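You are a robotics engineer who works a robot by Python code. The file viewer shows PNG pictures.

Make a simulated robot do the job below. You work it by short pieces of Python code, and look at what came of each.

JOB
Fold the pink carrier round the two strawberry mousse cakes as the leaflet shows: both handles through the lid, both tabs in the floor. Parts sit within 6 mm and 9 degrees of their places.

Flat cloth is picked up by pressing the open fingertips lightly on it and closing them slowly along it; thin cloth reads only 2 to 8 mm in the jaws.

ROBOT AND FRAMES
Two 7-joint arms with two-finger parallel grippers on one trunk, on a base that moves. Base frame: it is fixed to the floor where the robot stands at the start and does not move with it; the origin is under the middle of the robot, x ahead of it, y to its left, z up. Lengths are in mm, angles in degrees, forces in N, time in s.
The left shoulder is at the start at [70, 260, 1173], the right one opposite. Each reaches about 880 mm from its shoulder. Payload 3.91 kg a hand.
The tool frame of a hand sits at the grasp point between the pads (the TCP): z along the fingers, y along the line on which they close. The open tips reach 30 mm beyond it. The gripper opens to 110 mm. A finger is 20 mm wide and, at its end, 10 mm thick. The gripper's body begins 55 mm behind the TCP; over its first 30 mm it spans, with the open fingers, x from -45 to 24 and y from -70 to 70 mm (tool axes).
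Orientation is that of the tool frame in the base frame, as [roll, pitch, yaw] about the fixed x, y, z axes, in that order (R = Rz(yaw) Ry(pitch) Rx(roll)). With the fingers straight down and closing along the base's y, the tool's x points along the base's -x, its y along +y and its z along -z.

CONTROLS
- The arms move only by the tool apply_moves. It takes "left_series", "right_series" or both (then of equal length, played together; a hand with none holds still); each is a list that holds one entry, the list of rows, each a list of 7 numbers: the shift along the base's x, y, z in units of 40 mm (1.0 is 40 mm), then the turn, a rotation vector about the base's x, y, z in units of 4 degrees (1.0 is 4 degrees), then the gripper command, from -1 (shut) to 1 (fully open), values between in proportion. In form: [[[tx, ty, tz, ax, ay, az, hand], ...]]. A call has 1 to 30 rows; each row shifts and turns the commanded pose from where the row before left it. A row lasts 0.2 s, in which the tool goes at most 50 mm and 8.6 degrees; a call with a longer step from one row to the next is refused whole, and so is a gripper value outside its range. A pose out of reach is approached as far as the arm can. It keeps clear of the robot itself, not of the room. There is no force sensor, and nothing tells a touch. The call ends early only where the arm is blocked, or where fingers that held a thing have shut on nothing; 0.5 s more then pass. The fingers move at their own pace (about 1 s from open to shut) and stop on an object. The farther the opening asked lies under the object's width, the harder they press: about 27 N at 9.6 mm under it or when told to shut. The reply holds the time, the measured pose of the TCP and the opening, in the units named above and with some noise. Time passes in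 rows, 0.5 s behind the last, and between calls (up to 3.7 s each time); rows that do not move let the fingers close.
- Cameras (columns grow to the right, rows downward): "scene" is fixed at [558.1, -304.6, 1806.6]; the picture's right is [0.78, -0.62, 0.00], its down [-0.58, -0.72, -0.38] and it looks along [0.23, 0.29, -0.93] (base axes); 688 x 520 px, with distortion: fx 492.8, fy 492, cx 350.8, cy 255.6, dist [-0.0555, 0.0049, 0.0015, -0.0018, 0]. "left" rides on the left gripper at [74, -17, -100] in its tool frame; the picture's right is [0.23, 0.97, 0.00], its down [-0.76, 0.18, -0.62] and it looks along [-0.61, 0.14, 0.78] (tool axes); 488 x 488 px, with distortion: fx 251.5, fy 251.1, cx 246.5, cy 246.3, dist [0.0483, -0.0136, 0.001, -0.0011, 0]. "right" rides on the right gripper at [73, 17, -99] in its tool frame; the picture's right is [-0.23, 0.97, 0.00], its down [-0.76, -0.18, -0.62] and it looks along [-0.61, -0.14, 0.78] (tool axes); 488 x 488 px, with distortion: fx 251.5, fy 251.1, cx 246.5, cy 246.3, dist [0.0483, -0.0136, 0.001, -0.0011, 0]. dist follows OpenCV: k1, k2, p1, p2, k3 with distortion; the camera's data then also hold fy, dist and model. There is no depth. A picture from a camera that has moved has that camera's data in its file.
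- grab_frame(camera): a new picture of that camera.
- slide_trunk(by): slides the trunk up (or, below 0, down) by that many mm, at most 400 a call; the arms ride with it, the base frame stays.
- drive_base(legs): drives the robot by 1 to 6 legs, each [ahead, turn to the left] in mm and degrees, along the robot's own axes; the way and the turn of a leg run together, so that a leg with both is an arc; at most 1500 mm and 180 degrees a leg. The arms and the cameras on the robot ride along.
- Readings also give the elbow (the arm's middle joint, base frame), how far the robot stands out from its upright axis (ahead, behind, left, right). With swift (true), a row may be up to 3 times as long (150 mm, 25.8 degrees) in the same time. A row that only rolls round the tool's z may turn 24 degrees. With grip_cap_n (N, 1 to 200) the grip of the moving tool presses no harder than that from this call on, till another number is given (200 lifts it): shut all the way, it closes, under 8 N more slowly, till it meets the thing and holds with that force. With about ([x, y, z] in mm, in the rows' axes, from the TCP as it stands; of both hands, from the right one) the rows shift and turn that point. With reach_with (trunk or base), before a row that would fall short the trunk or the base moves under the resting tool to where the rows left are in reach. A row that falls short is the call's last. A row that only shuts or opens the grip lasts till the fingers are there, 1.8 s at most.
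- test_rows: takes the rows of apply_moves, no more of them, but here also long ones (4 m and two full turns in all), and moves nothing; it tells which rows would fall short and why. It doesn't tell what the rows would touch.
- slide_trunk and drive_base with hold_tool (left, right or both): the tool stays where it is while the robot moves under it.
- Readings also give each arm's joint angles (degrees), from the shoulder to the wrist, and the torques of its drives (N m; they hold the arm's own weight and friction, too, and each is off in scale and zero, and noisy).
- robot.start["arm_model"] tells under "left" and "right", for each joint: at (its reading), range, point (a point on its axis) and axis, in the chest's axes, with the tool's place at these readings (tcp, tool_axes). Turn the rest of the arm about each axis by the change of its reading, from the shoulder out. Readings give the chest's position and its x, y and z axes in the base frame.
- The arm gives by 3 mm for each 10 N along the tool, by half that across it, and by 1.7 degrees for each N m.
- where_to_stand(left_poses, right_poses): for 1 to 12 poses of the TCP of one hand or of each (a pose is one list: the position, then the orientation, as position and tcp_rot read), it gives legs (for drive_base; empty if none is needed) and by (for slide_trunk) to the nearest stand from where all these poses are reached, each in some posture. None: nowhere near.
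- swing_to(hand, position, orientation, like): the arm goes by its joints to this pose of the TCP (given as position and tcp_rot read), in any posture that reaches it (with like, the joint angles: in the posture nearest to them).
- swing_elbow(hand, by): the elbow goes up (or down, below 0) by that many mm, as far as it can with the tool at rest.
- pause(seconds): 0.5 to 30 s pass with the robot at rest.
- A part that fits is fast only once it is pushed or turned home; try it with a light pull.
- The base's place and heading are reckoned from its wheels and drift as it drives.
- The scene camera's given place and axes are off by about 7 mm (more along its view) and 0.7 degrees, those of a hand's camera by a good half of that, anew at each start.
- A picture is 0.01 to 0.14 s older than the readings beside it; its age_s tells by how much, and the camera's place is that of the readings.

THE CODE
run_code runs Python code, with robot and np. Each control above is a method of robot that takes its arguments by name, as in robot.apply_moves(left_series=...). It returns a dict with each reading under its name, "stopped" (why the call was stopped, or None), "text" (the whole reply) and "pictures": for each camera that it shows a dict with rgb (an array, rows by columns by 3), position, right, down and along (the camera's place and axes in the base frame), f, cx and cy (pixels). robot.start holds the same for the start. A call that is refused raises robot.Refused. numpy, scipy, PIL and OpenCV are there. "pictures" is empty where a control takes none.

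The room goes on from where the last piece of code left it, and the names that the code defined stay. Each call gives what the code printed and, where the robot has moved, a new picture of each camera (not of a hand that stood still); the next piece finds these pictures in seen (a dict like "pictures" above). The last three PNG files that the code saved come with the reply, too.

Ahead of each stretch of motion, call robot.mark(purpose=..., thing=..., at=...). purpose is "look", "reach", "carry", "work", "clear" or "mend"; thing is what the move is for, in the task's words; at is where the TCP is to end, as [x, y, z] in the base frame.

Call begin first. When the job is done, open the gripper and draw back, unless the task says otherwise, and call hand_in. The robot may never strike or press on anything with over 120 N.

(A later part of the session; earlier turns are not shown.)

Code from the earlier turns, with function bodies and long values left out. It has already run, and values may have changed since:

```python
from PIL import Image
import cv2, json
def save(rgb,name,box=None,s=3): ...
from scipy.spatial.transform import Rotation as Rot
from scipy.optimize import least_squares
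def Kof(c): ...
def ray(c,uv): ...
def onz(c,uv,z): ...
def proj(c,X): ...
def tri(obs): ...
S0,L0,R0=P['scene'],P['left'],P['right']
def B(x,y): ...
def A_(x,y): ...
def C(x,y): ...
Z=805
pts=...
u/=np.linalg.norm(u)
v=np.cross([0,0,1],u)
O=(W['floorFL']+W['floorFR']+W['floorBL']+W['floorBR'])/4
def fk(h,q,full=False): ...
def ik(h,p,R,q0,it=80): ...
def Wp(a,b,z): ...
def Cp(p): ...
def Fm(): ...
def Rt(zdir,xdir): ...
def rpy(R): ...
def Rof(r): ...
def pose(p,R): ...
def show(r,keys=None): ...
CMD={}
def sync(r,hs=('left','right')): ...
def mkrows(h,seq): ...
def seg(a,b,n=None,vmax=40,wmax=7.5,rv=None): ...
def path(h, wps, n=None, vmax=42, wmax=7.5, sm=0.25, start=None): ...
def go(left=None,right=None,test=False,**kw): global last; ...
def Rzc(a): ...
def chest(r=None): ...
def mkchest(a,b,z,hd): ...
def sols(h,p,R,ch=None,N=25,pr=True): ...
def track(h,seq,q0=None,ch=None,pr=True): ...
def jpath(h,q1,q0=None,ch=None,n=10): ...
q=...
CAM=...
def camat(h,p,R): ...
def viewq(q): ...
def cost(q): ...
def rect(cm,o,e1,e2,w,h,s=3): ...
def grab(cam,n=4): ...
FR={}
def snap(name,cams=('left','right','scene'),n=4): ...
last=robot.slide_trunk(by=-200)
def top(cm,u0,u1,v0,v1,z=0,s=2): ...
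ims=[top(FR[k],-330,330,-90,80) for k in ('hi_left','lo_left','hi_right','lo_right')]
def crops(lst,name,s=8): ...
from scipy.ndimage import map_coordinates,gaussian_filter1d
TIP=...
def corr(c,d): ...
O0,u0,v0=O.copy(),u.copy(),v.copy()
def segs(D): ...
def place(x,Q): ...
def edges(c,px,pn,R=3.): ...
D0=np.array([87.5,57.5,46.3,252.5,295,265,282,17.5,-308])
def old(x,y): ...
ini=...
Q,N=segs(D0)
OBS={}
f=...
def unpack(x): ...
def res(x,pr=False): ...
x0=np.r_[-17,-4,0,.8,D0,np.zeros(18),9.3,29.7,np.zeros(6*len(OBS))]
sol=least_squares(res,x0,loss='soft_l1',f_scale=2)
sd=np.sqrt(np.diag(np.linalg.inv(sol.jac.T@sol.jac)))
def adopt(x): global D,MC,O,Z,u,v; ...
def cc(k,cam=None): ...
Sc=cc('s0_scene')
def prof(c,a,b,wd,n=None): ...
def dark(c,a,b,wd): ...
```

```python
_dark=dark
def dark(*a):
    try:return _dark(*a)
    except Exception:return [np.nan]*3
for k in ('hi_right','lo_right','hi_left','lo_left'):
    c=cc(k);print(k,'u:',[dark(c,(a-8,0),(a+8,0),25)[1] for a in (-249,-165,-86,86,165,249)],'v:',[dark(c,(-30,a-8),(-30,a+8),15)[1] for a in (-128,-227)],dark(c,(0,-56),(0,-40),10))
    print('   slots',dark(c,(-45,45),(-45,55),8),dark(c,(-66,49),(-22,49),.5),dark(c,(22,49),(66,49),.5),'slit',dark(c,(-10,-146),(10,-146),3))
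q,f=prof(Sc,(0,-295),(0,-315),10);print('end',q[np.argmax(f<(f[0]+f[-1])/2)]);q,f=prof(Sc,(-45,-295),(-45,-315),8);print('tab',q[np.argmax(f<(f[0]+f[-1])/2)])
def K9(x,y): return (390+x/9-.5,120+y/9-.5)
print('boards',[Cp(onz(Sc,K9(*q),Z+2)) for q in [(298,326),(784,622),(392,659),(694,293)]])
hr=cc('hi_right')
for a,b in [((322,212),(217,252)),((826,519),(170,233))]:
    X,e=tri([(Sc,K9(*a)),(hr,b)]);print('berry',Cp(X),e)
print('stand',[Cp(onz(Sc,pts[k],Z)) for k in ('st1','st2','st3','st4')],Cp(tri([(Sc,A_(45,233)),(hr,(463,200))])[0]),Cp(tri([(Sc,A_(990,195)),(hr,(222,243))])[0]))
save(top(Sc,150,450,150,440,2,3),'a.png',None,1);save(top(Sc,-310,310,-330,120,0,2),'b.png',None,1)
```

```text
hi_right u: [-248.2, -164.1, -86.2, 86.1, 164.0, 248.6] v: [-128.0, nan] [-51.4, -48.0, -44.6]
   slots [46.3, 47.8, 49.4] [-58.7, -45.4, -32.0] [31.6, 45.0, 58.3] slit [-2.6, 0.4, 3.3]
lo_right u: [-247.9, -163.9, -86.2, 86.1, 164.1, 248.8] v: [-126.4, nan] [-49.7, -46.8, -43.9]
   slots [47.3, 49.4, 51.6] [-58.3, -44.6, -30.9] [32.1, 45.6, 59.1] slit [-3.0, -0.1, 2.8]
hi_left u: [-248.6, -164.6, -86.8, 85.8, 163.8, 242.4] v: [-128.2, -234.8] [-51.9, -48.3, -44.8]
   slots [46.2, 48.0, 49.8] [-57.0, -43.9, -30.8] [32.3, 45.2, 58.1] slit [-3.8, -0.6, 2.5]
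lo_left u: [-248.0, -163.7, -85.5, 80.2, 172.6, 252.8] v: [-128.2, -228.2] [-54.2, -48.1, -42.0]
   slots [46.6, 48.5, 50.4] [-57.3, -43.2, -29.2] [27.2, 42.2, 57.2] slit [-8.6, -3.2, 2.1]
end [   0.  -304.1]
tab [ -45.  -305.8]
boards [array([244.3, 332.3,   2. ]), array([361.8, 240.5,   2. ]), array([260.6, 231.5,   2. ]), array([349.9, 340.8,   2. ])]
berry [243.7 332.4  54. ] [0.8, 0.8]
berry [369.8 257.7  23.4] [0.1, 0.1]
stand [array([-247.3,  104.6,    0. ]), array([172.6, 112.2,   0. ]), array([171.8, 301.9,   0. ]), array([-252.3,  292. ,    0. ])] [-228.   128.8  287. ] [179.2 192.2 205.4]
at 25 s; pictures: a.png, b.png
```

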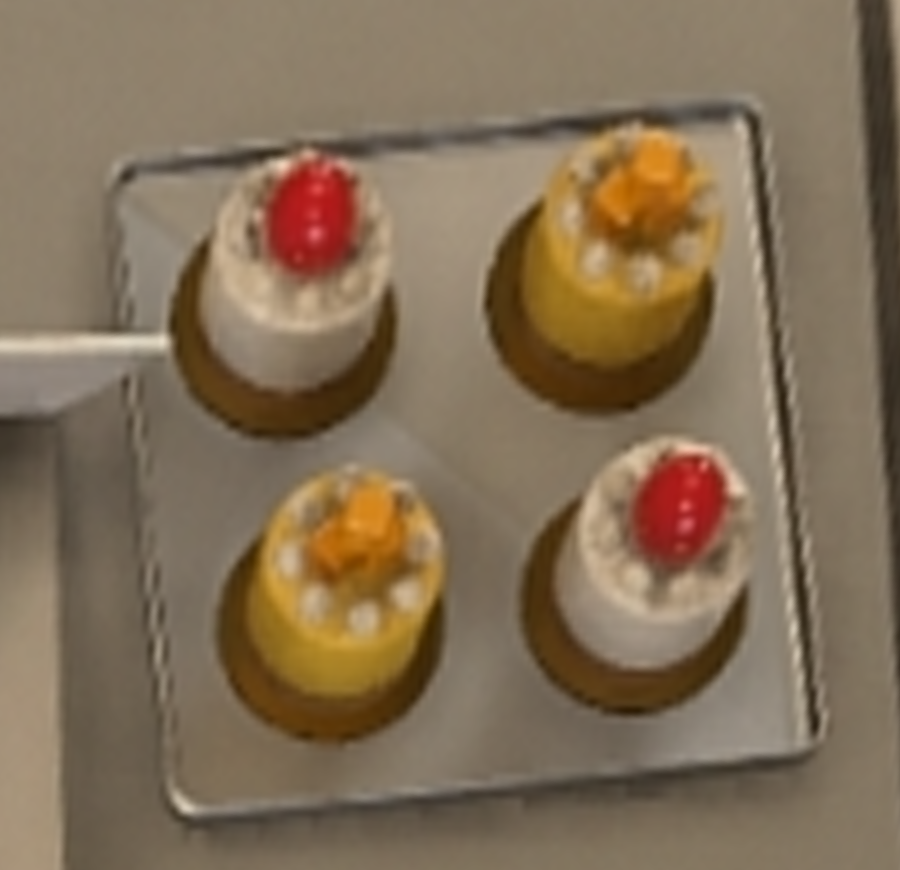

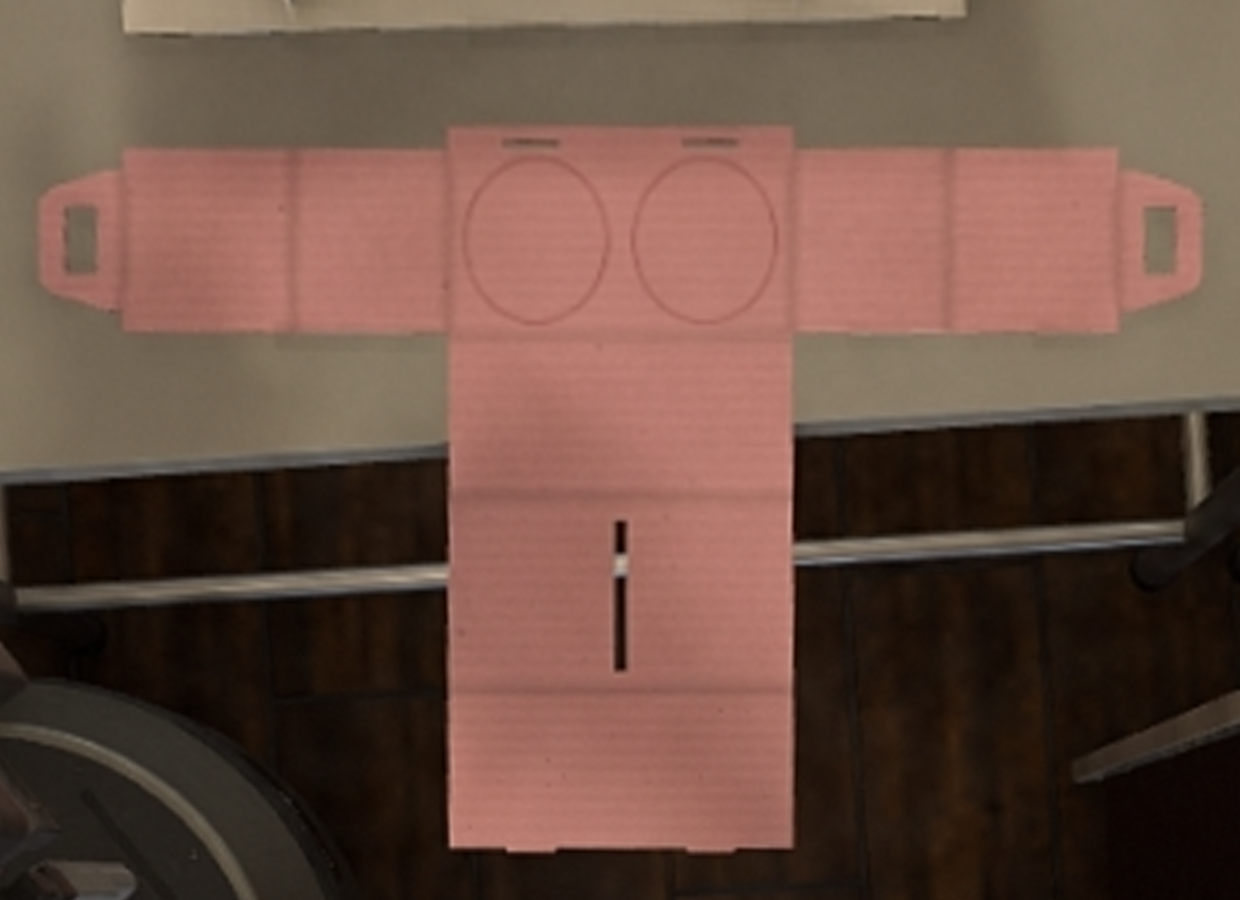

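```python
def Rty(tilt,yaw):
    t=np.radians(tilt);a=np.radians(yaw);f=np.array([-np.sin(a),np.cos(a),0])
    return Rt(f*np.sin(t)+[0,0,-np.cos(t)],-f)
def atp(a,b,z,R,d=15): return Wp(a,b,z)-d*R[:,2]
def mark(pu,th,p): robot.mark(purpose=pu,thing=th,at=[float(x) for x in p])
RA=Rty(20,15)
pre=atp(250,322,115,RA)
sq=path('right',[[Wp(275,50,310),Rty(10,10),100],[Wp(285,215,215),RA,85],[pre,RA,78]])
full=sq+path('right',[[atp(244,332,25,RA),RA,78]],start=sq[-1])
_=track('right',full[::2]);r=go(right=full,test=True)
if 'every row' in r['text']:
    mark('reach','strawberry mousse cake',atp(244,332,25,RA));show(go(right=sq));snap('cA',('right',))
    c=cc('cA_right');save(c['rgb'],'a.png',(60,0,460,330),3)
```

```text
[ 94. -38. 333.] [ 129.   21.  -87.  123.  -83.   39. -166.] e 0 elb [341. -61. 586.] j5 [109. -88. 583.]
[165.  -4. 324.] [ 131.   31.  -92.  129.  -83.   32. -171.] e 19 elb [404. -82. 575.] j5 [170. -84. 569.]
[235.  31. 315.] [ 133.   38.  -98.  135.  -83.   22. -171.] e 55 elb [ 447. -106.  567.] j5 [214. -92. 549.]
[277.  79. 293.] [ 132.   39. -106.  135.  -83.    8. -171.] e 85 elb [ 453. -101.  556.] j5 [224. -73. 518.]
[281. 147. 254.] [ 144.   20. -146.  124.  -49.   -1. -171.] e 104 elb [ 352. -107.  628.] j5 [203.  -7. 478.]
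[283. 215. 214.] [ 133.   18. -146.  115.  -50.  -10. -171.] e 124 elb [333. -59. 586.] j5 [190.  42. 432.]
[266. 273. 166.] [ 124.   14. -146.  103.  -47.  -12. -171.] e 136 elb [308. -22. 541.] j5 [173.  91. 386.]
[251. 317. 129.] [ 119.   15. -146.   99.  -38.  -16. -171.] e 150 elb [319.  -8. 510.] j5 [188. 110. 355.]
[248. 322.  84.] [ 114.   14. -146.   96.  -38.  -19. -171.] e 152 elb [311.   6. 479.] j5 [183. 118. 318.]
[245. 327.  39.] [ 108.   13. -146.   92.  -37.  -22. -171.] e 154 elb [305.  18. 445.] j5 [180. 124. 278.]
19 rows: right hand would fall short: row 3, 4, 5, 6, 7, 8, 9, 10, 11, 12, 13, 14 (row 3: joint 3, 7 at its end (1 is at the shoulder); short by 11.0 mm and 1.0 degrees; another posture of the arm reaches the last pose; with reach_with the robot looks for a place from which the rows are in reach)
at 25 s; pictures: scene
```

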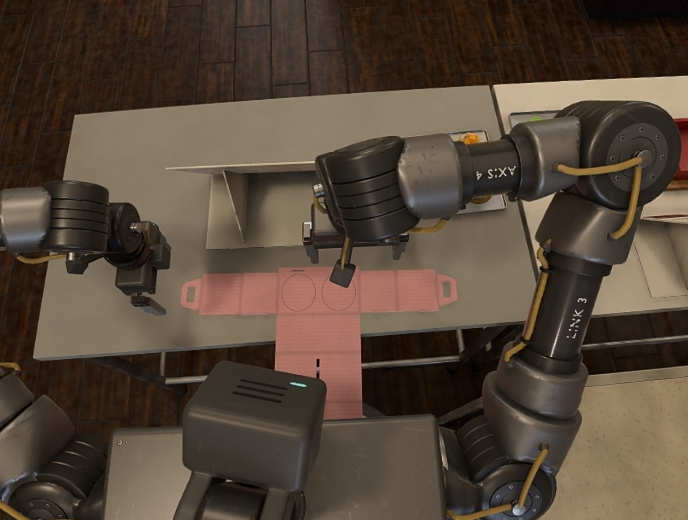

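```python
def Rtf(tilt,yaw): return Rty(tilt,yaw)@Rzc(180)
RA=Rtf(20,15)
pre=atp(250,322,115,RA)
sq=path('right',[[Wp(270,50,310),Rt([0,.15,-1],[-1,-.3,0]),100],[Wp(290,215,215),Rt([-.05,.3,-1],[-.6,.8,0]),85],[pre,RA,78]])
full=sq+path('right',[[atp(244,332,25,RA),RA,78]],start=sq[-1])
_=track('right',full[::2]);r=go(right=full,test=True)
print([Cp(s[0]+s[1]@CAM['right'][0]).round().tolist() for s in sq[::2]])
if 'every row' in r['text']:
    mark('reach','strawberry mousse cake',atp(244,332,25,RA));show(go(right=sq));snap('cA',('right',))
    c=cc('cA_right');save(c['rgb'],'a.png',(60,0,460,330),3)
```

```text
[ 86. -42. 334.] [ 129.   20.  -86.  122.  -83.   40. -160.] e 0 elb [334. -59. 585.] j5 [102. -90. 584.]
[124. -23. 329.] [ 130.   26.  -90.  124.  -83.   37. -151.] e 0 elb [372. -69. 579.] j5 [138. -77. 579.]
[162.  -4. 324.] [ 131.   31.  -94.  124.  -83.   35. -143.] e 0 elb [406. -82. 574.] j5 [172. -64. 575.]
[199.  15. 319.] [ 132.   36.  -99.  123.  -83.   32. -135.] e 0 elb [434. -97. 568.] j5 [204. -50. 570.]
[237.  34. 314.] [ 134.   40. -105.  121.  -83.   29. -128.] e 0 elb [ 457. -111.  563.] j5 [235. -35. 566.]
[270.  55. 307.] [ 134.   43. -110.  118.  -83.   25. -121.] e 0 elb [ 472. -118.  555.] j5 [262. -16. 559.]
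[275.  90. 287.] [ 130.   42. -111.  112.  -81.   21. -111.] e 0 elb [ 472. -104.  538.] j5 [272.  19. 541.]
[279. 125. 267.] [ 126.   42. -112.  106.  -78.   17. -101.] e 0 elb [468. -89. 521.] j5 [281.  51. 522.]
[283. 160. 246.] [ 122.   41. -112.  100.  -76.   13.  -91.] e 0 elb [462. -74. 504.] j5 [288.  83. 501.]
[288. 196. 226.] [ 118.   39. -112.   93.  -73.   10.  -81.] e 0 elb [453. -58. 487.] j5 [294. 113. 480.]
[280. 242. 192.] [ 111.   35. -112.   82.  -69.    8.  -72.] e 0 elb [429. -32. 461.] j5 [289. 155. 445.]
[257. 302. 142.] [ 103.   27. -112.   64.  -63.    8.  -66.] e 0 elb [380.   3. 419.] j5 [271. 208. 391.]
[250. 319. 114.] [  99.   24. -112.   58.  -60.    9.  -65.] e 0 elb [361.  13. 397.] j5 [265. 223. 363.]
[246. 325.  54.] [  93.   22. -113.   52.  -55.    8.  -67.] e 0 elb [347.  20. 358.] j5 [261. 231. 303.]
28 rows: every row is in reach
[[66.0, -116.0, 434.0], [88.0, -92.0, 428.0], [111.0, -64.0, 422.0], [136.0, -33.0, 417.0], [165.0, 0.0, 412.0], [194.0, 38.0, 406.0], [204.0, 89.0, 391.0], [216.0, 139.0, 375.0], [233.0, 186.0, 359.0], [252.0, 230.0, 342.0], [262.0, 281.0, 311.0], [260.0, 341.0, 261.0]]
right err [-1.   0.7  1.4] [-0.1 -0.   0.2]
stopped None; time_s 31.0; robot x, y, heading [422.5, -334.1, 54.9]; chest position [421.5, -331.9, 1173.0]; trunk travel left (down, up) [-683.0, 257.0]; 
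left C [-271.6  -25.9  185. ] z [0.004, -0.002, -1.0] x [-0.999, -0.045, -0.003] gap 110.1 
   q [125.0, 37.0, -116.8, 133.3, -67.7, 17.0, 94.0] tq [16.62, -2.3, 6.05, -2.58, 0.29, -0.08, -0.11] elb [-488.9  -97.7  524. ]
right C [250.3 317.7 130.5] z [-0.089, 0.328, -0.94] x [-0.247, 0.907, 0.34] gap 78.9 
   q [103.3, 23.5, -119.1, 60.3, -56.3, 13.3, -61.0] tq [24.96, -1.88, 6.0, -3.4, 0.68, -0.07, 0.05] elb [361.   13.1 419.7]
at 31 s; pictures: scene, right, a.png
```

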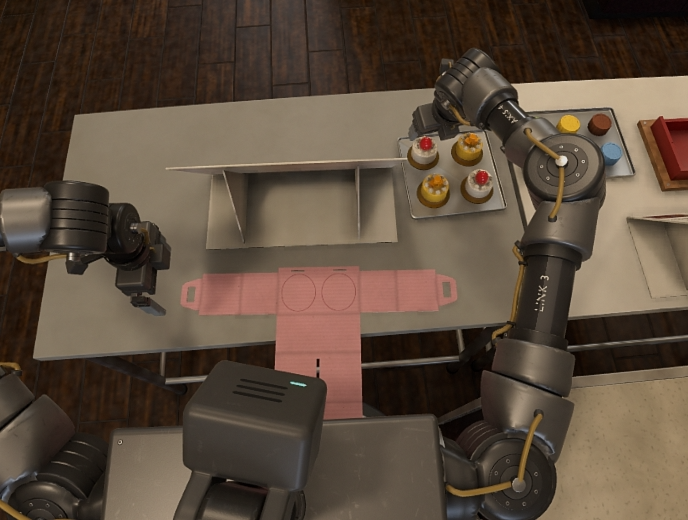

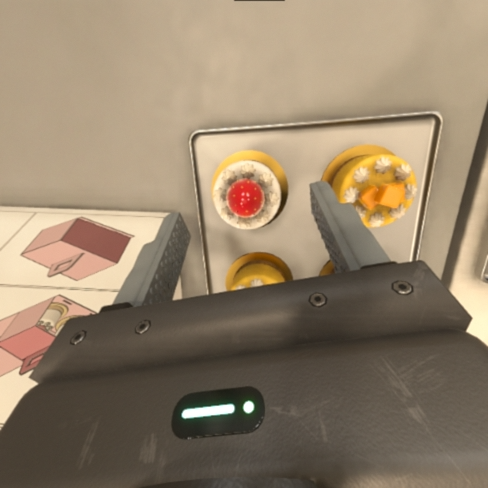

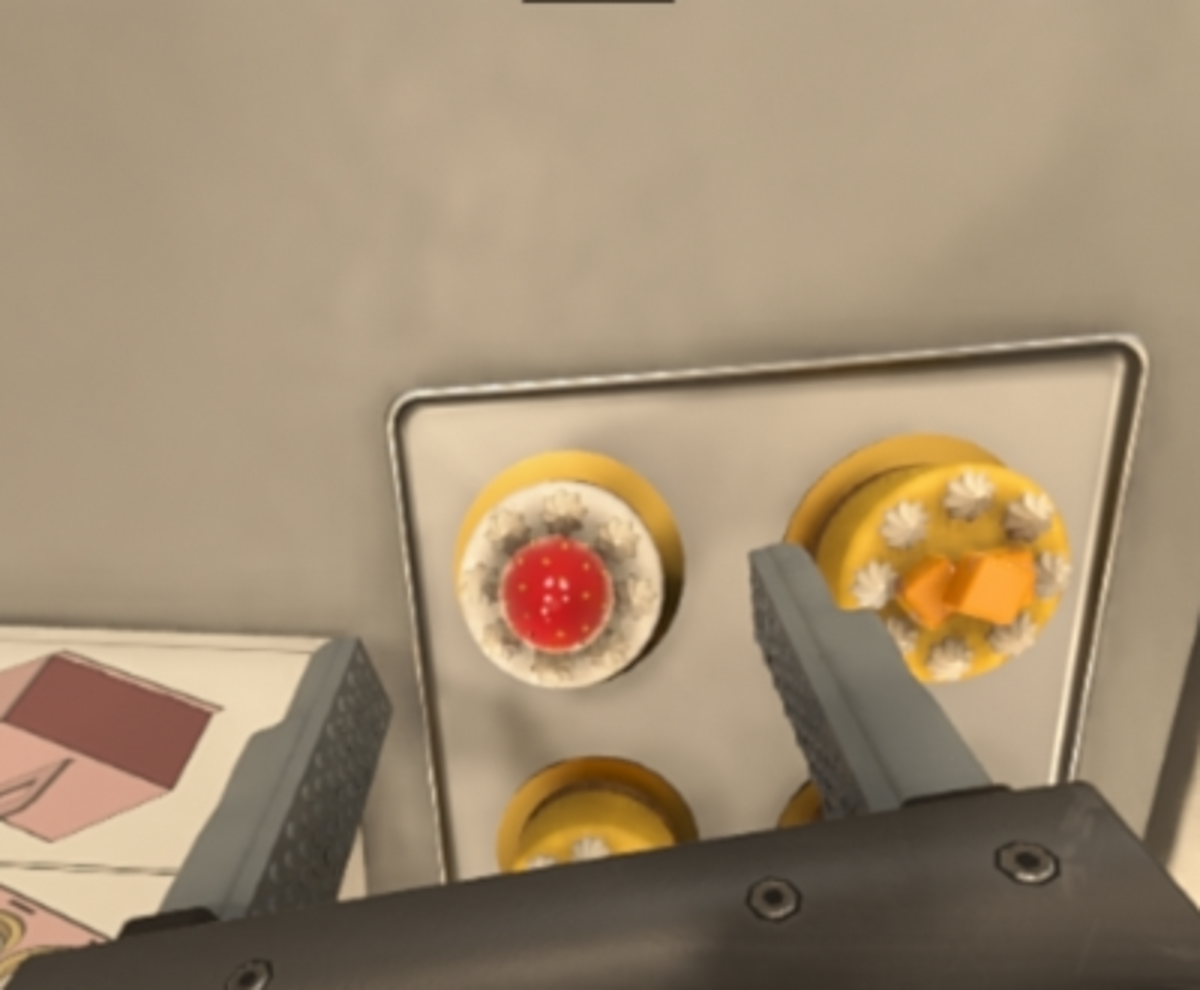

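```python
def circ(c,px,z):
    Qq=np.array([Cp(onz(c,p,Z+z))[:2] for p in px]);s=np.linalg.lstsq(np.c_[2*Qq,np.ones(len(Qq))],(Qq**2).sum(1),rcond=None)[0];return s[:2],round(np.sqrt(s[2]+s[:2]@s[:2]),1)
c=cc('cA_right');F=lambda x,y:(60+x/3-.5,y/3-.5)
X,e=tri([(Sc,K9(322,212)),(c,F(557,594))]);print(Cp(X),e)
X,e=tri([(Sc,K9(314,240)),(c,F(561,586))]);print(Cp(X),e)
X,e=tri([(Sc,K9(298,326)),(c,F(569,568))]);print(Cp(X),e)
print(circ(c,[F(*p) for p in [(459,590),(560,480),(663,583),(562,688)]],40),circ(c,[F(*p) for p in [(454,570),(570,450),(684,565),(660,637)]],3))
```

```text
[243.1 329.6  56.8] [0.3, 0.3]
[243.  330.1  43.9] [0.1, 0.1]
[243.1 330.9   4.5] [0.8, 0.8]
(array([242.3, 328.8]), np.float64(29.1)) (array([241.9, 329.3]), np.float64(37.8))
at 31 s; pictures: none, as the robot has not moved
```

```python
def grip(h,g): return [[CMD[h][0],CMD[h][1],g]]
pg=atp(242.7,329.8,26,RA)
mark('reach','strawberry mousse cake',pg)
sq=path('right',[[pg,RA,78]],vmax=28)
show(go(right=sq+[[pg,RA,0]],grip_cap_n=5))
```

```text
right err [-0.6  1.3 -0.3] [-0.1 -0.   0.2]
stopped None; time_s 34.4; robot x, y, heading [422.5, -334.1, 54.9]; chest position [421.4, -331.8, 1173.0]; trunk travel left (down, up) [-683.0, 257.0]; 
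left C [-271.7  -25.8  185. ] z [0.004, -0.002, -1.0] x [-0.999, -0.045, -0.003] gap 110.1 
   q [125.1, 37.0, -116.8, 133.3, -67.7, 17.0, 94.0] tq [16.43, -2.58, 6.02, -2.72, 0.25, -0.07, 0.0] elb [-488.9  -97.7  524. ]
right C [243.4 326.2  39.8] z [-0.089, 0.328, -0.94] x [-0.247, 0.907, 0.34] gap 55.5 
   q [93.4, 20.4, -120.0, 53.0, -49.4, 11.2, -62.9] tq [24.56, -0.99, 5.15, -3.29, 0.82, 0.0, 0.0] elb [340.3  21.1 358.2]
at 34 s; pictures: scene, right
```

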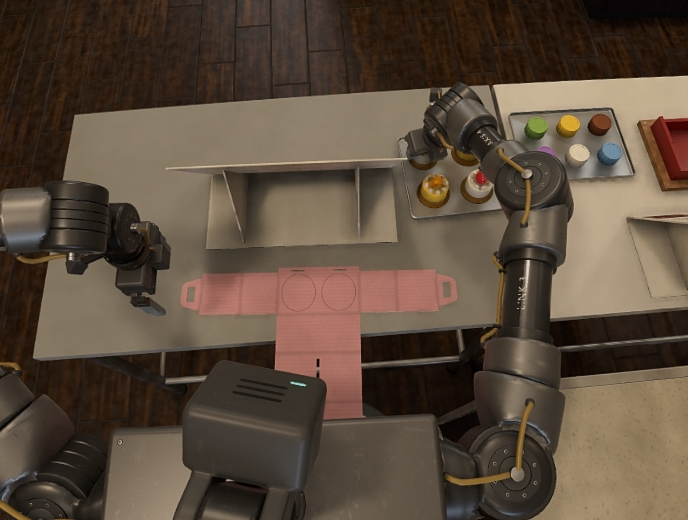

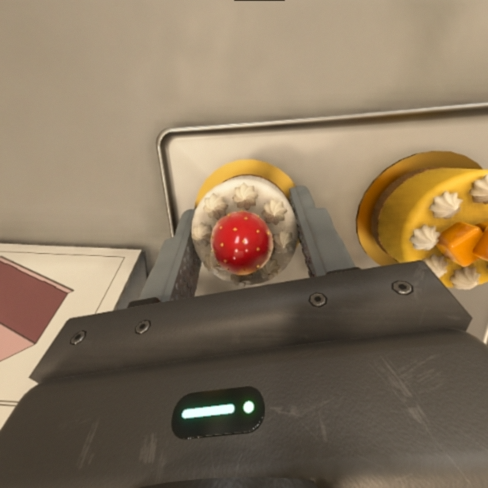

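```python
snap('gA',('right',))
RP=Rtf(20,30)
sq=path('right',[[atp(250,330,125,RA),RA,0],[atp(295,230,130,RA),RA,0],[atp(285,60,125,RA),RA,0],[atp(170,-10,100,RP),RP,0],[atp(-42,0,48,RP),RP,0]],vmax=38,sm=.3)
print([Cp(s[0]+15*s[1][:,2]).round().tolist() for s in sq[:7]])
r=go(right=sq,test=True)
if 'every row' in r['text']:
    mark('carry','strawberry mousse cake',atp(-42,0,25,RP));show(go(right=sq));snap('pA')
    crops([(FR['gA_right']['rgb'],(150,130,330,310),1),(FR['pA_right']['rgb'],(150,130,330,310),1)],'a.png',4)
```

```text
[[244.0, 330.0, 44.0], [247.0, 330.0, 80.0], [251.0, 327.0, 113.0], [262.0, 304.0, 126.0], [277.0, 270.0, 128.0], [290.0, 237.0, 129.0], [293.0, 201.0, 129.0]]
21 rows: every row is in reach
right err [-0.4  1.4  0.4] [-0.2  0.1 -0. ]
stopped None; time_s 39.3; robot x, y, heading [422.5, -334.1, 54.9]; chest position [421.6, -331.9, 1172.5]; trunk travel left (down, up) [-683.0, 257.0]; 
left C [-271.4  -25.7  185. ] z [0.004, -0.002, -1.0] x [-0.999, -0.045, -0.003] gap 110.1 
   q [125.1, 37.0, -116.8, 133.3, -67.8, 17.1, 94.0] tq [15.39, -1.57, 5.71, -2.08, 0.22, -0.03, -0.08] elb [-488.9  -97.7  524. ]
right C [-39.9  -3.1  62.5] z [-0.173, 0.293, -0.94] x [-0.469, 0.815, 0.34] gap 49.9 
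   q [101.8, -2.8, -111.9, 119.6, -65.3, -20.4, 1.8] tq [18.34, 1.83, 6.73, -0.66, 0.1, -0.38, 0.01] elb [183.6  23.7 416.8]
at 39 s; pictures: scene, right, a.png
```

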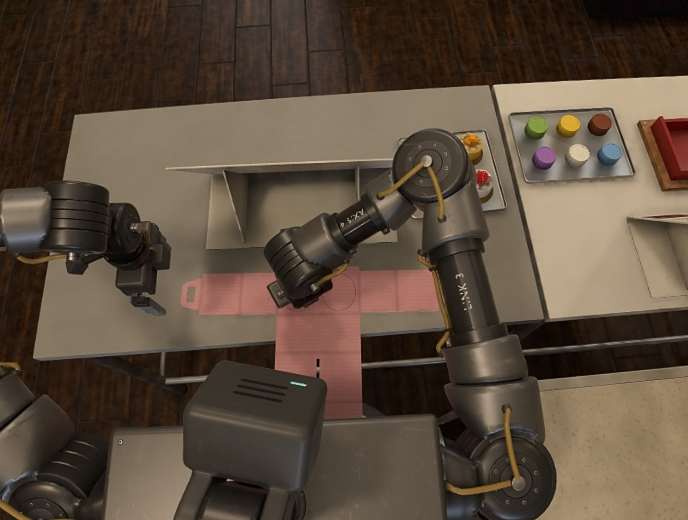

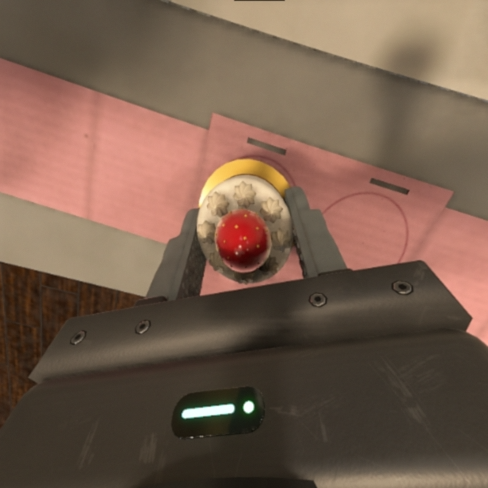

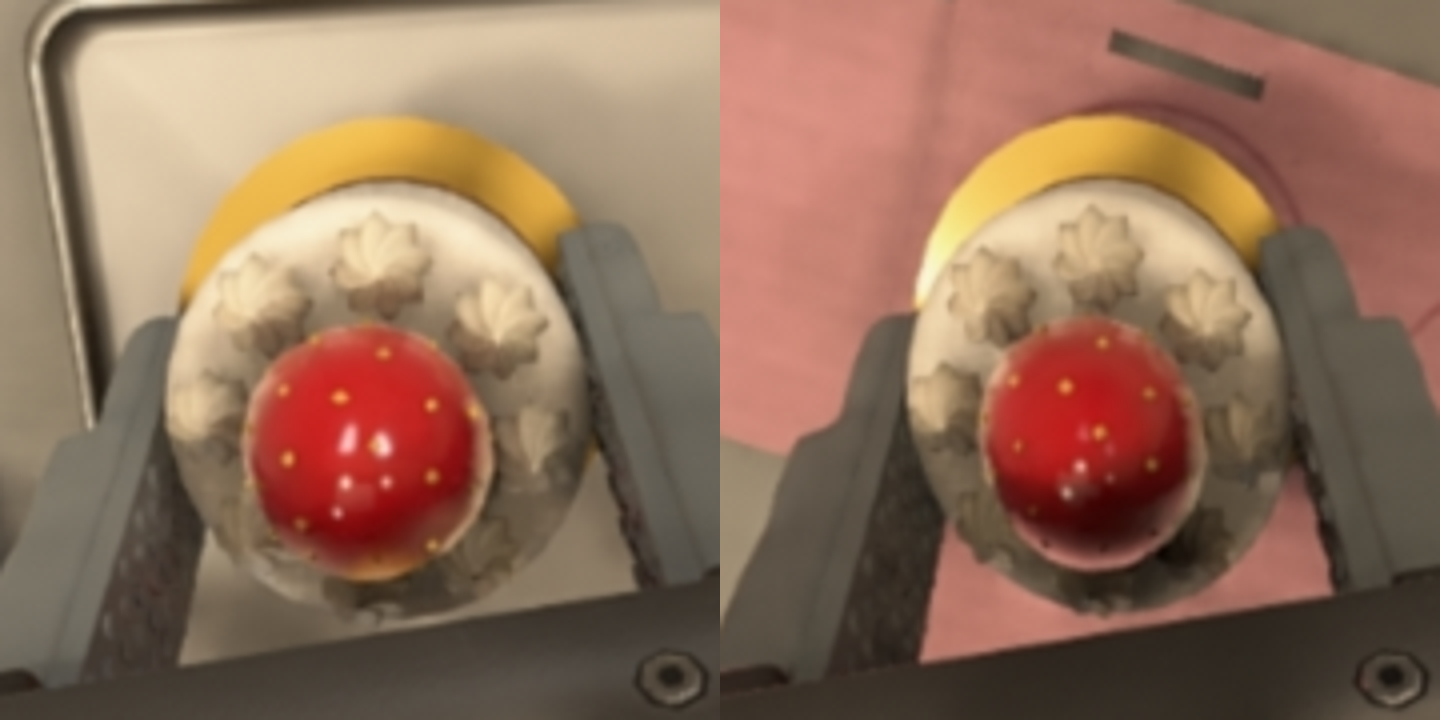

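```python
c=cc('pA_right');s1=Cp(onz(c,(266.3,145.8),Z));s2=Cp(onz(c,(389,186),Z));print('slots',s1,s2)
off=(s1+s2)[:2]/2-[0,48.7];print(off)
off=np.clip(off,-2,2)
pp=atp(-42+off[0],off[1]-.3,24,RP)
mark('carry','strawberry mousse cake',pp)
show(go(right=path('right',[[pp,RP,0]],n=3),grip_cap_n=3))
up=atp(-42+off[0],off[1],115,RP)
mark('clear','strawberry mousse cake',up)
show(go(right=[[pp,RP,76]]+path('right',[[up,RP,76]],start=[pp,RP,76])));snap('dA')
save(FR['dA_right']['rgb'],'a.png',(100,80,400,300),4)
```

```text
slots [-47.5  45.1   0. ] [42.  44.9  0. ]
[-2.8 -3.7]
right err [-0.6  0.2  1.1] [-0.2  0.1 -0. ]
stopped None; time_s 40.7; robot x, y, heading [422.5, -334.1, 54.9]; chest position [421.4, -331.7, 1172.5]; trunk travel left (down, up) [-683.0, 257.0]; 
left C [-271.8  -25.8  184.9] z [0.004, -0.002, -1.0] x [-0.999, -0.045, -0.003] gap 110.1 
   q [125.1, 37.0, -116.8, 133.3, -67.8, 17.1, 94.0] tq [16.62, -2.35, 6.16, -2.85, 0.16, -0.14, -0.06] elb [-488.9  -97.7  524. ]
right C [-42.   -6.6  39.2] z [-0.173, 0.293, -0.94] x [-0.469, 0.815, 0.34] gap 50.0 
   q [98.7, -3.6, -113.8, 118.1, -64.7, -23.5, 0.8] tq [17.71, 1.43, 6.61, -0.65, 0.04, -0.27, 0.03] elb [181.6  27.3 396. ]
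right err [-0.1 -1.1 -0. ] [-0.   0.2 -0. ]
stopped None; time_s 42.6; robot x, y, heading [422.5, -334.1, 54.9]; chest position [421.3, -331.8, 1173.2]; trunk travel left (down, up) [-683.0, 257.0]; 
left C [-271.7  -25.8  184.9] z [0.004, -0.002, -1.0] x [-0.999, -0.045, -0.003] gap 110.1 
   q [125.0, 37.0, -116.9, 133.3, -67.7, 17.0, 94.0] tq [17.02, -2.14, 6.7, -2.9, 0.21, 0.01, -0.04] elb [-488.2  -94.5  524.5]
right C [-41.5  -7.6 129.1] z [-0.174, 0.296, -0.939] x [-0.468, 0.814, 0.344] gap 75.8 
   q [110.0, -1.3, -105.7, 122.9, -67.5, -11.7, 5.0] tq [16.61, 2.4, 6.57, -2.06, -0.07, -0.21, 0.01] elb [196.3   7.6 474.8]
at 43 s; pictures: scene, right, a.png
```

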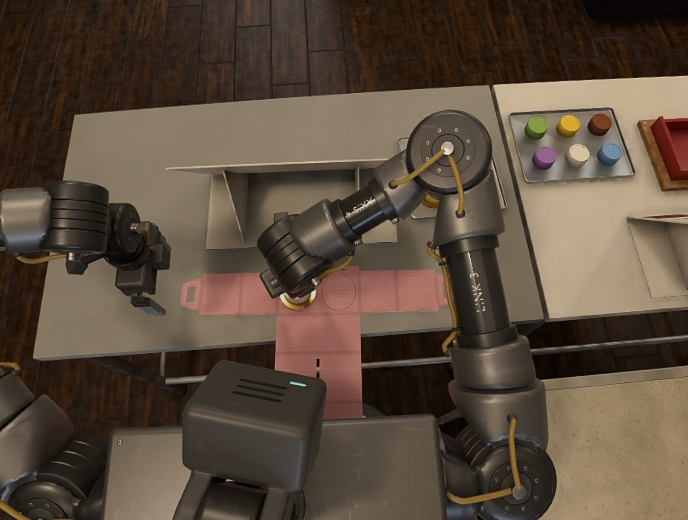

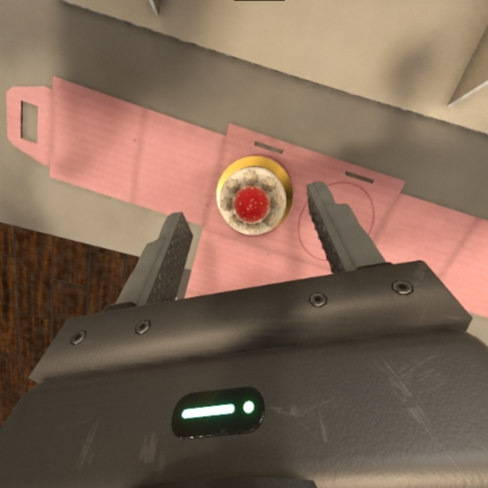

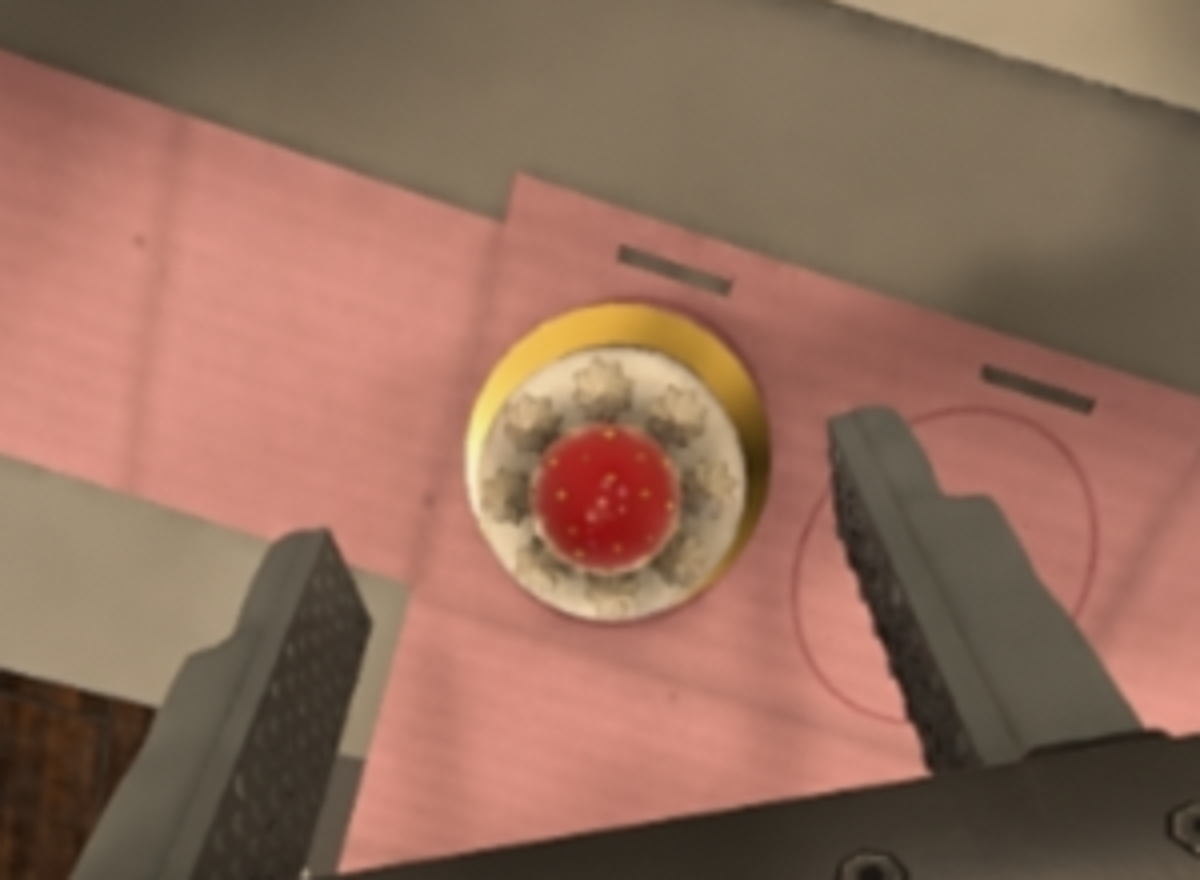

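```python
def addobs(k,R=6.):
    Q,N=segs(D);c=cc(k);pl=lambda Q:O+Q[:,:1]*u+Q[:,1:]*v
    o=edges(c,proj(c,pl(Q)),proj(c,pl(Q+N)),R);OBS[k]=o;print(k,len(o))
def refit():
    global sol
    x=np.r_[sol.x,np.zeros(33+6*len(OBS)-len(sol.x))]
    sol=least_squares(res,x,loss='soft_l1',f_scale=2);res(sol.x,True);print(unpack(sol.x)[:4]);print(np.sqrt(np.diag(np.linalg.inv(sol.jac.T@sol.jac)))[:4])
addobs('pA_right',9);addobs('dA_right',7);refit()
```

```text
pA_right 40
dA_right 67
hi_left 0.13 [0.1, 0.13, 0.06, 0.02, -0.04, 0.05]
lo_left 0.1 [-0.33, -1.17, 0.23, -0.07, 0.04, 0.01]
hi_right 0.12 [-0.2, -0.23, 0.16, -0.02, 0.14, -0.01]
lo_right 0.12 [-0.04, -1.37, -0.25, -0.08, 0.08, 0.16]
s0_scene 0.11 [-0.01, 0.01, -0.0, -0.0, 0.0, 0.0]
pA_right 0.93 [0.13, -0.35, -0.9, 0.01, -0.13, -0.06]
dA_right 1.15 [0.52, -0.37, -1.38, -0.01, -0.11, -0.03]
left [-0.1 -0.4  0.2 -0.2  0.1  0.4 -0.2  0.7]
right [ 0.2  0.2  0.3 -0.4 -0.2  0.5 -0.4  0.3]
(array([-20.8, -13.6,  12.5,   0.6]), array([  86.3,   57.2,   45.9,  249.9,  291.4,  262.4,  278.1,   17.5, -308. ]), {'left': array([ 2. ,  0.4,  3.6, -0.3, -0.1, -0.2]), 'right': array([-0.3,  1. , -7.1, -0.5, -0.2, -0.3]), 'scene': array([-5.1,  7. , -2.6, -0.2,  0.9,  0.5])}, array([ 9.8, 30.2]))
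[0.5 0.5 1.2 0.1]
at 43 s; pictures: none, as the robot has not moved
```

```python
def prune(th=.6):
    ps,D,M,tp,fn=unpack(sol.x);Q,N=segs(D)
    for j,(k,o) in enumerate(list(OBS.items())):
        c=corr(corr(FR[k],M[FR[k]['cam']]),fn[j]);i=[a for a,b in o];m=np.array([b for a,b in o])
        p=proj(c,place(ps,Q[i]));t=proj(c,place(ps,Q[i]+N[i][:,::-1]))-p;t/=np.linalg.norm(t,axis=1)[:,None]
        e=(m-p)[:,0]*t[:,1]-(m-p)[:,1]*t[:,0];OBS[k]=[a for a,ee in zip(o,e) if abs(ee)<th]
prune(.8);refit();adopt(sol.x)
def cf(k): return corr(cc(k),unpack(sol.x)[4][list(OBS).index(k)])
c=cf('dA_right');F=lambda x,y:(100+x/4-.5,80+y/4-.5)
print(circ(c,[F(*p) for p in [(465,455),(620,302),(769,450),(730,565),(520,340)]],2),circ(c,[F(*p) for p in [(477,480),(610,347),(745,480),(610,622)]],42))
Sc=cc('s0_scene');print([Cp(onz(Sc,K9(*q),Z+4)) for q in [(298,326),(784,622)]],Cp(pg+15*RA[:,2]),Cp(pp+15*RP[:,2]))
```

```text
hi_left 0.13 [0.18, 0.17, 0.18, 0.02, -0.04, 0.03]
lo_left 0.1 [-0.26, -0.85, 0.24, -0.06, 0.04, 0.0]
hi_right 0.12 [0.15, 0.14, 0.1, 0.02, 0.04, -0.08]
lo_right 0.11 [0.12, -0.94, -0.64, -0.07, -0.01, 0.1]
s0_scene 0.11 [-0.01, 0.01, -0.0, -0.0, 0.0, 0.0]
pA_right 0.08 [0.07, -0.18, -0.49, -0.01, -0.02, -0.01]
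dA_right 0.11 [0.79, -0.2, -0.47, -0.0, -0.05, -0.01]
left [-0.2 -0.2  0.2 -0.2  0.1  0.2 -0.1  0.5]
right [ 0.   0.3  0.2 -0.4 -0.2  0.2 -0.3  0.1]
(array([-20.8, -14.2,  13.7,   0.5]), array([  86.2,   57.1,   45.9,  249.5,  291. ,  262. ,  277.8,   17.5, -308. ]), {'left': array([ 2.3,  0.4,  3.4, -0.2, -0. , -0.2]), 'right': array([ 0.4,  1.6, -7. , -0.7,  0.1, -0.3]), 'scene': array([-6. ,  5.8, -2.4, -0.1,  0.8,  0.4])}, array([ 9.8, 30. ]))
[0.5 0.5 1.1 0.1]
(array([-44.5,   0.8]), np.float64(38.1)) (array([-43.7,   0.9]), np.float64(28.7))
[array([243.9, 330.2,   4. ]), array([361.2, 238.9,   4. ])] [242.7 332.5  27. ] [-43.5  -0.1  25. ]
at 43 s; pictures: none, as the robot has not moved
```

```python
RB=Rtf(16,10)
pre=atp(360.5,239,100,RB)
sq=path('right',[[atp(200,-5,120,RP),Rtf(18,22),76],[atp(320,70,120,RB),RB,76],[pre,RB,76]],sm=.35)
full=sq+path('right',[[atp(360.5,239,27,RB),RB,76]],start=sq[-1])
r=go(right=full,test=True)
if 'every row' in r['text']:
    mark('reach','strawberry mousse cake',atp(360.5,239,27,RB));show(go(right=sq));snap('cB',('right',))
    c=cc('cB_right');im=top(c,310,410,190,290,43,6);cv2.circle(im,(303,306),int(29*6),(0,0,255),1);save(im,'a.png',None,1)
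```

```text
18 rows: every row is in reach
right err [-0.8  1.4 -0.6] [0.1 0.  0. ]
stopped None; time_s 46.7; robot x, y, heading [422.5, -334.1, 54.9]; chest position [421.5, -331.8, 1172.6]; trunk travel left (down, up) [-683.0, 257.0]; 
left C [-271.1  -24.   186. ] z [0.004, -0.002, -1.0] x [-0.999, -0.047, -0.003] gap 110.1 
   q [125.1, 37.0, -116.8, 133.3, -67.8, 17.1, 94.0] tq [16.76, -2.03, 6.39, -2.84, 0.21, -0.1, -0.05] elb [-488.1  -97.1  525.2]
right C [360.4 236.3 113.8] z [-0.048, 0.273, -0.961] x [-0.167, 0.946, 0.277] gap 75.8 
   q [108.6, 41.5, -124.0, 81.3, -56.8, 8.3, -56.6] tq [20.48, -4.19, 7.2, -2.86, 0.63, -0.14, 0.08] elb [468.1 -45.5 433.7]
at 47 s; pictures: scene, right, a.png
```

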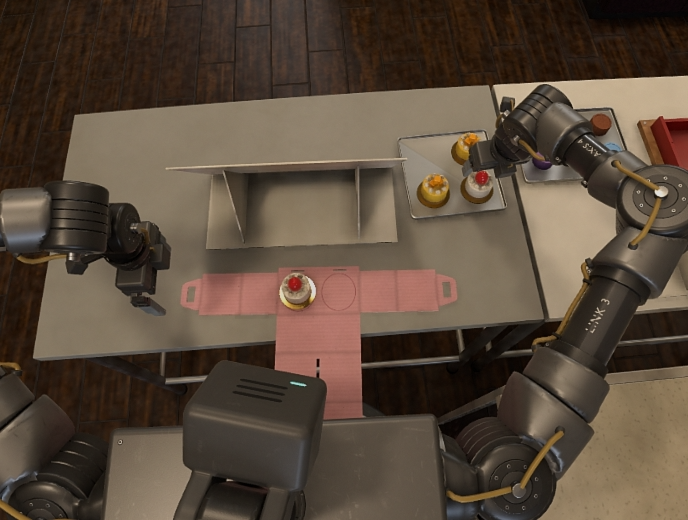

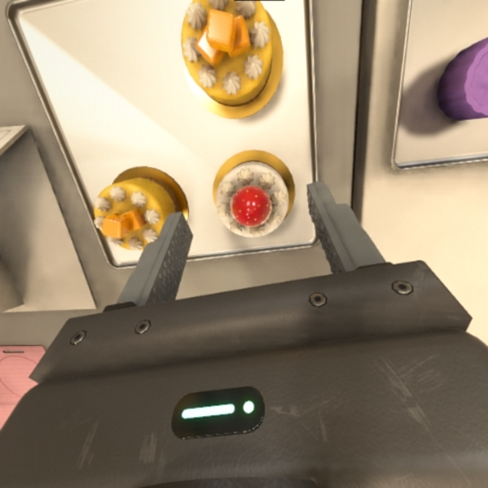

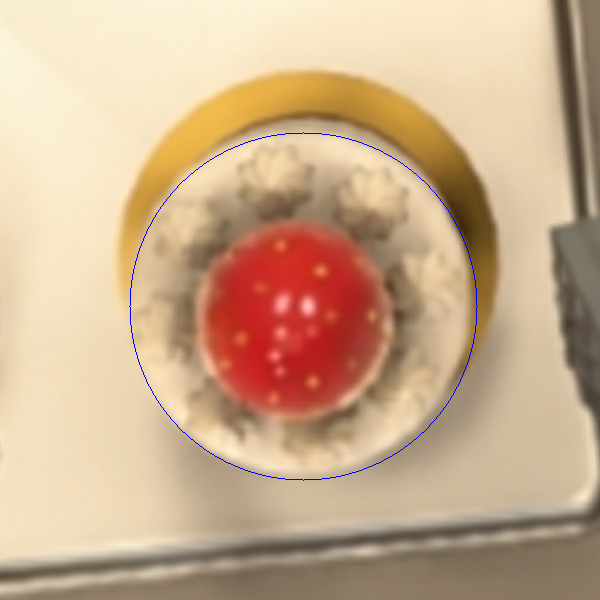

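```python
pg=atp(360.5,239,27,RB)
mark('reach','strawberry mousse cake',pg)
sq=path('right',[[pg,RB,72]],vmax=28)
show(go(right=sq+[[pg,RB,51]]*2,grip_cap_n=4));snap('gB',('right',))
```

```text
STOPPED time_s: 50.7
left_position: [452.5, 140.3, 1004.7]
left_tcp_rot: [-179.9, 0.2, 145.8]
left_finger_gap: 110.1
left_joint angles: [125.1, 37.0, -116.8, 133.3, -67.8, 17.1, 94.0]
left_joint torques: [16.2, -2.27, 5.59, -2.44, 0.24, -0.02, -0.05]
left_elbow: [235.1, 212.1, 1343.9]
right_position: [1113.0, -32.0, 860.4]
right_tcp_rot: [-179.9, -16.1, 63.1]
right_finger_gap: 50.3
right_joint angles: [100.9, 40.6, -126.1, 79.1, -49.0, 4.9, -56.9]
right_joint torques: [21.91, -1.54, 6.43, -2.82, 0.45, -0.07, 0.01]
right_elbow: [1030.7, -305.8, 1209.5]
right joints allow a turn about the tool's z of: [250.0, -120.0]
trunk travel left (down, up): [-682.0, 258.0]
robot x, y, heading: [422.5, -334.1, 54.9]
stands out: [711.0, 284.0, 543.0, 569.0]
chest position: [421.5, -331.8, 1172.5]
chest axes: [[0.5755, 0.8178, -0.0002], [-0.8178, 0.5755, 0.0], [0.0001, 0.0002, 1.0]]
stopped in row 6 (right hand): the held thing left the tool; the commanded pose is now the measured one
right err [-0.7 -0.1  0.3] [0.1 0.1 0. ]
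stopped stopped in row 6 (right hand): the held thing left the tool; the commanded pose is now the measured one; time_s 50.7; robot x, y, heading [422.5, -334.1, 54.9]; chest position [421.5, -331.8, 1172.5]; trunk travel left (down, up) [-682.0, 258.0]; 
left C [-271.1  -24.   186. ] z [0.004, -0.002, -1.0] x [-0.999, -0.047, -0.003] gap 110.1 
   q [125.1, 37.0, -116.8, 133.3, -67.8, 17.1, 94.0] tq [16.2, -2.27, 5.59, -2.44, 0.24, -0.02, -0.05] elb [-488.1  -97.1  525.2]
right C [360.5 234.8  41.7] z [-0.05, 0.273, -0.961] x [-0.167, 0.946, 0.277] gap 50.3 
   q [100.9, 40.6, -126.1, 79.1, -49.0, 4.9, -56.9] tq [21.91, -1.54, 6.43, -2.82, 0.45, -0.07, 0.01] elb [459.1 -33.5 390.8]
at 51 s; pictures: scene, right
```

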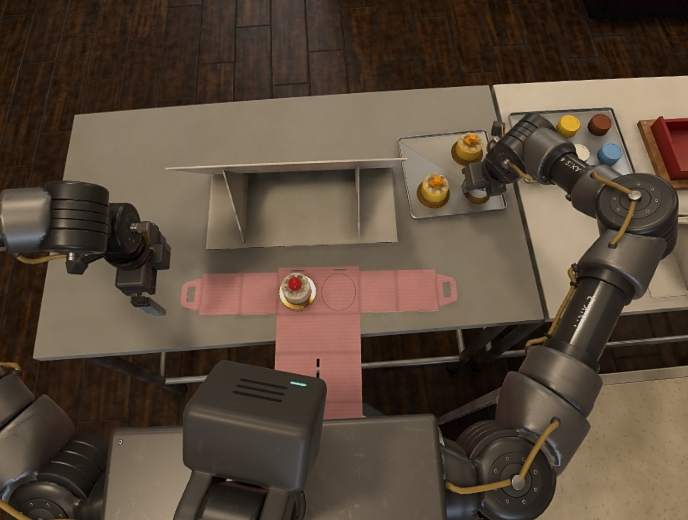

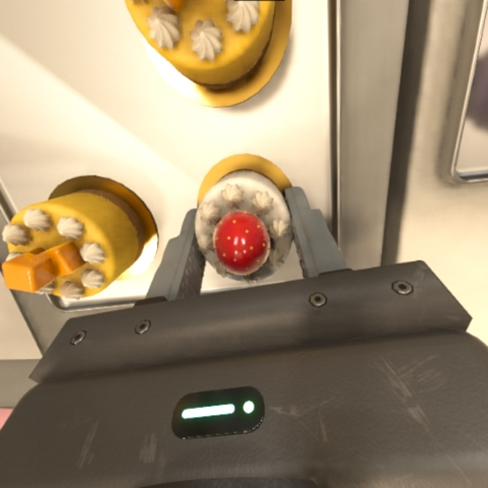

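```python
sync(last,('right',))
RP2=Rtf(16,35)
mark('carry','strawberry mousse cake',atp(42,0,25,RP2))
r=go(right=grip('right',0),grip_cap_n=3.5);print(r['right_finger_gap'])
if r['right_finger_gap']>46 and not r['stopped']:
    sq=path('right',[[atp(360,235,85,RB),RB,0],[atp(330,70,85,RB),RB,0],[atp(200,-5,75,RP2),RP2,0],[atp(42,0,48,RP2),RP2,0]],vmax=36,sm=.3)
    r=go(right=sq,test=True)
    if 'every row' in r['text']:
        show(go(right=sq));snap('pB',('right',))
        crops([(FR['gB_right']['rgb'],(150,130,330,310),1),(FR['pB_right']['rgb'],(150,130,330,310),1)],'a.png',4)
        save(top(cc('pB_right'),-90,130,-60,70,0,5),'b.png',None,1)
```

```text
right err [0.4 0.  0.2] [ 0.  -0.1 -0. ]
50.3
16 rows: every row is in reach
right err [-0.2  0.4  0.4] [-0.1  0.1  0.1]
stopped None; time_s 55.1; robot x, y, heading [422.5, -334.1, 54.9]; chest position [422.2, -332.2, 1171.6]; trunk travel left (down, up) [-682.0, 258.0]; 
left C [-270.7  -23.8  186.1] z [0.004, -0.002, -1.0] x [-0.999, -0.047, -0.003] gap 110.1 
   q [125.2, 37.0, -116.8, 133.3, -67.8, 17.2, 94.0] tq [16.21, -2.58, 5.87, -2.91, 0.29, -0.15, 0.05] elb [-488.1  -97.1  525.2]
right C [44.2 -3.  62.8] z [-0.16, 0.225, -0.961] x [-0.553, 0.786, 0.276] gap 50.1 
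   q [104.5, 9.7, -117.2, 128.4, -59.3, -19.1, -9.5] tq [18.04, 0.95, 6.36, -0.39, 0.28, -0.35, 0.0] elb [272.7  27.3 432.2]
at 55 s; pictures: scene, right, a.png, b.png
```

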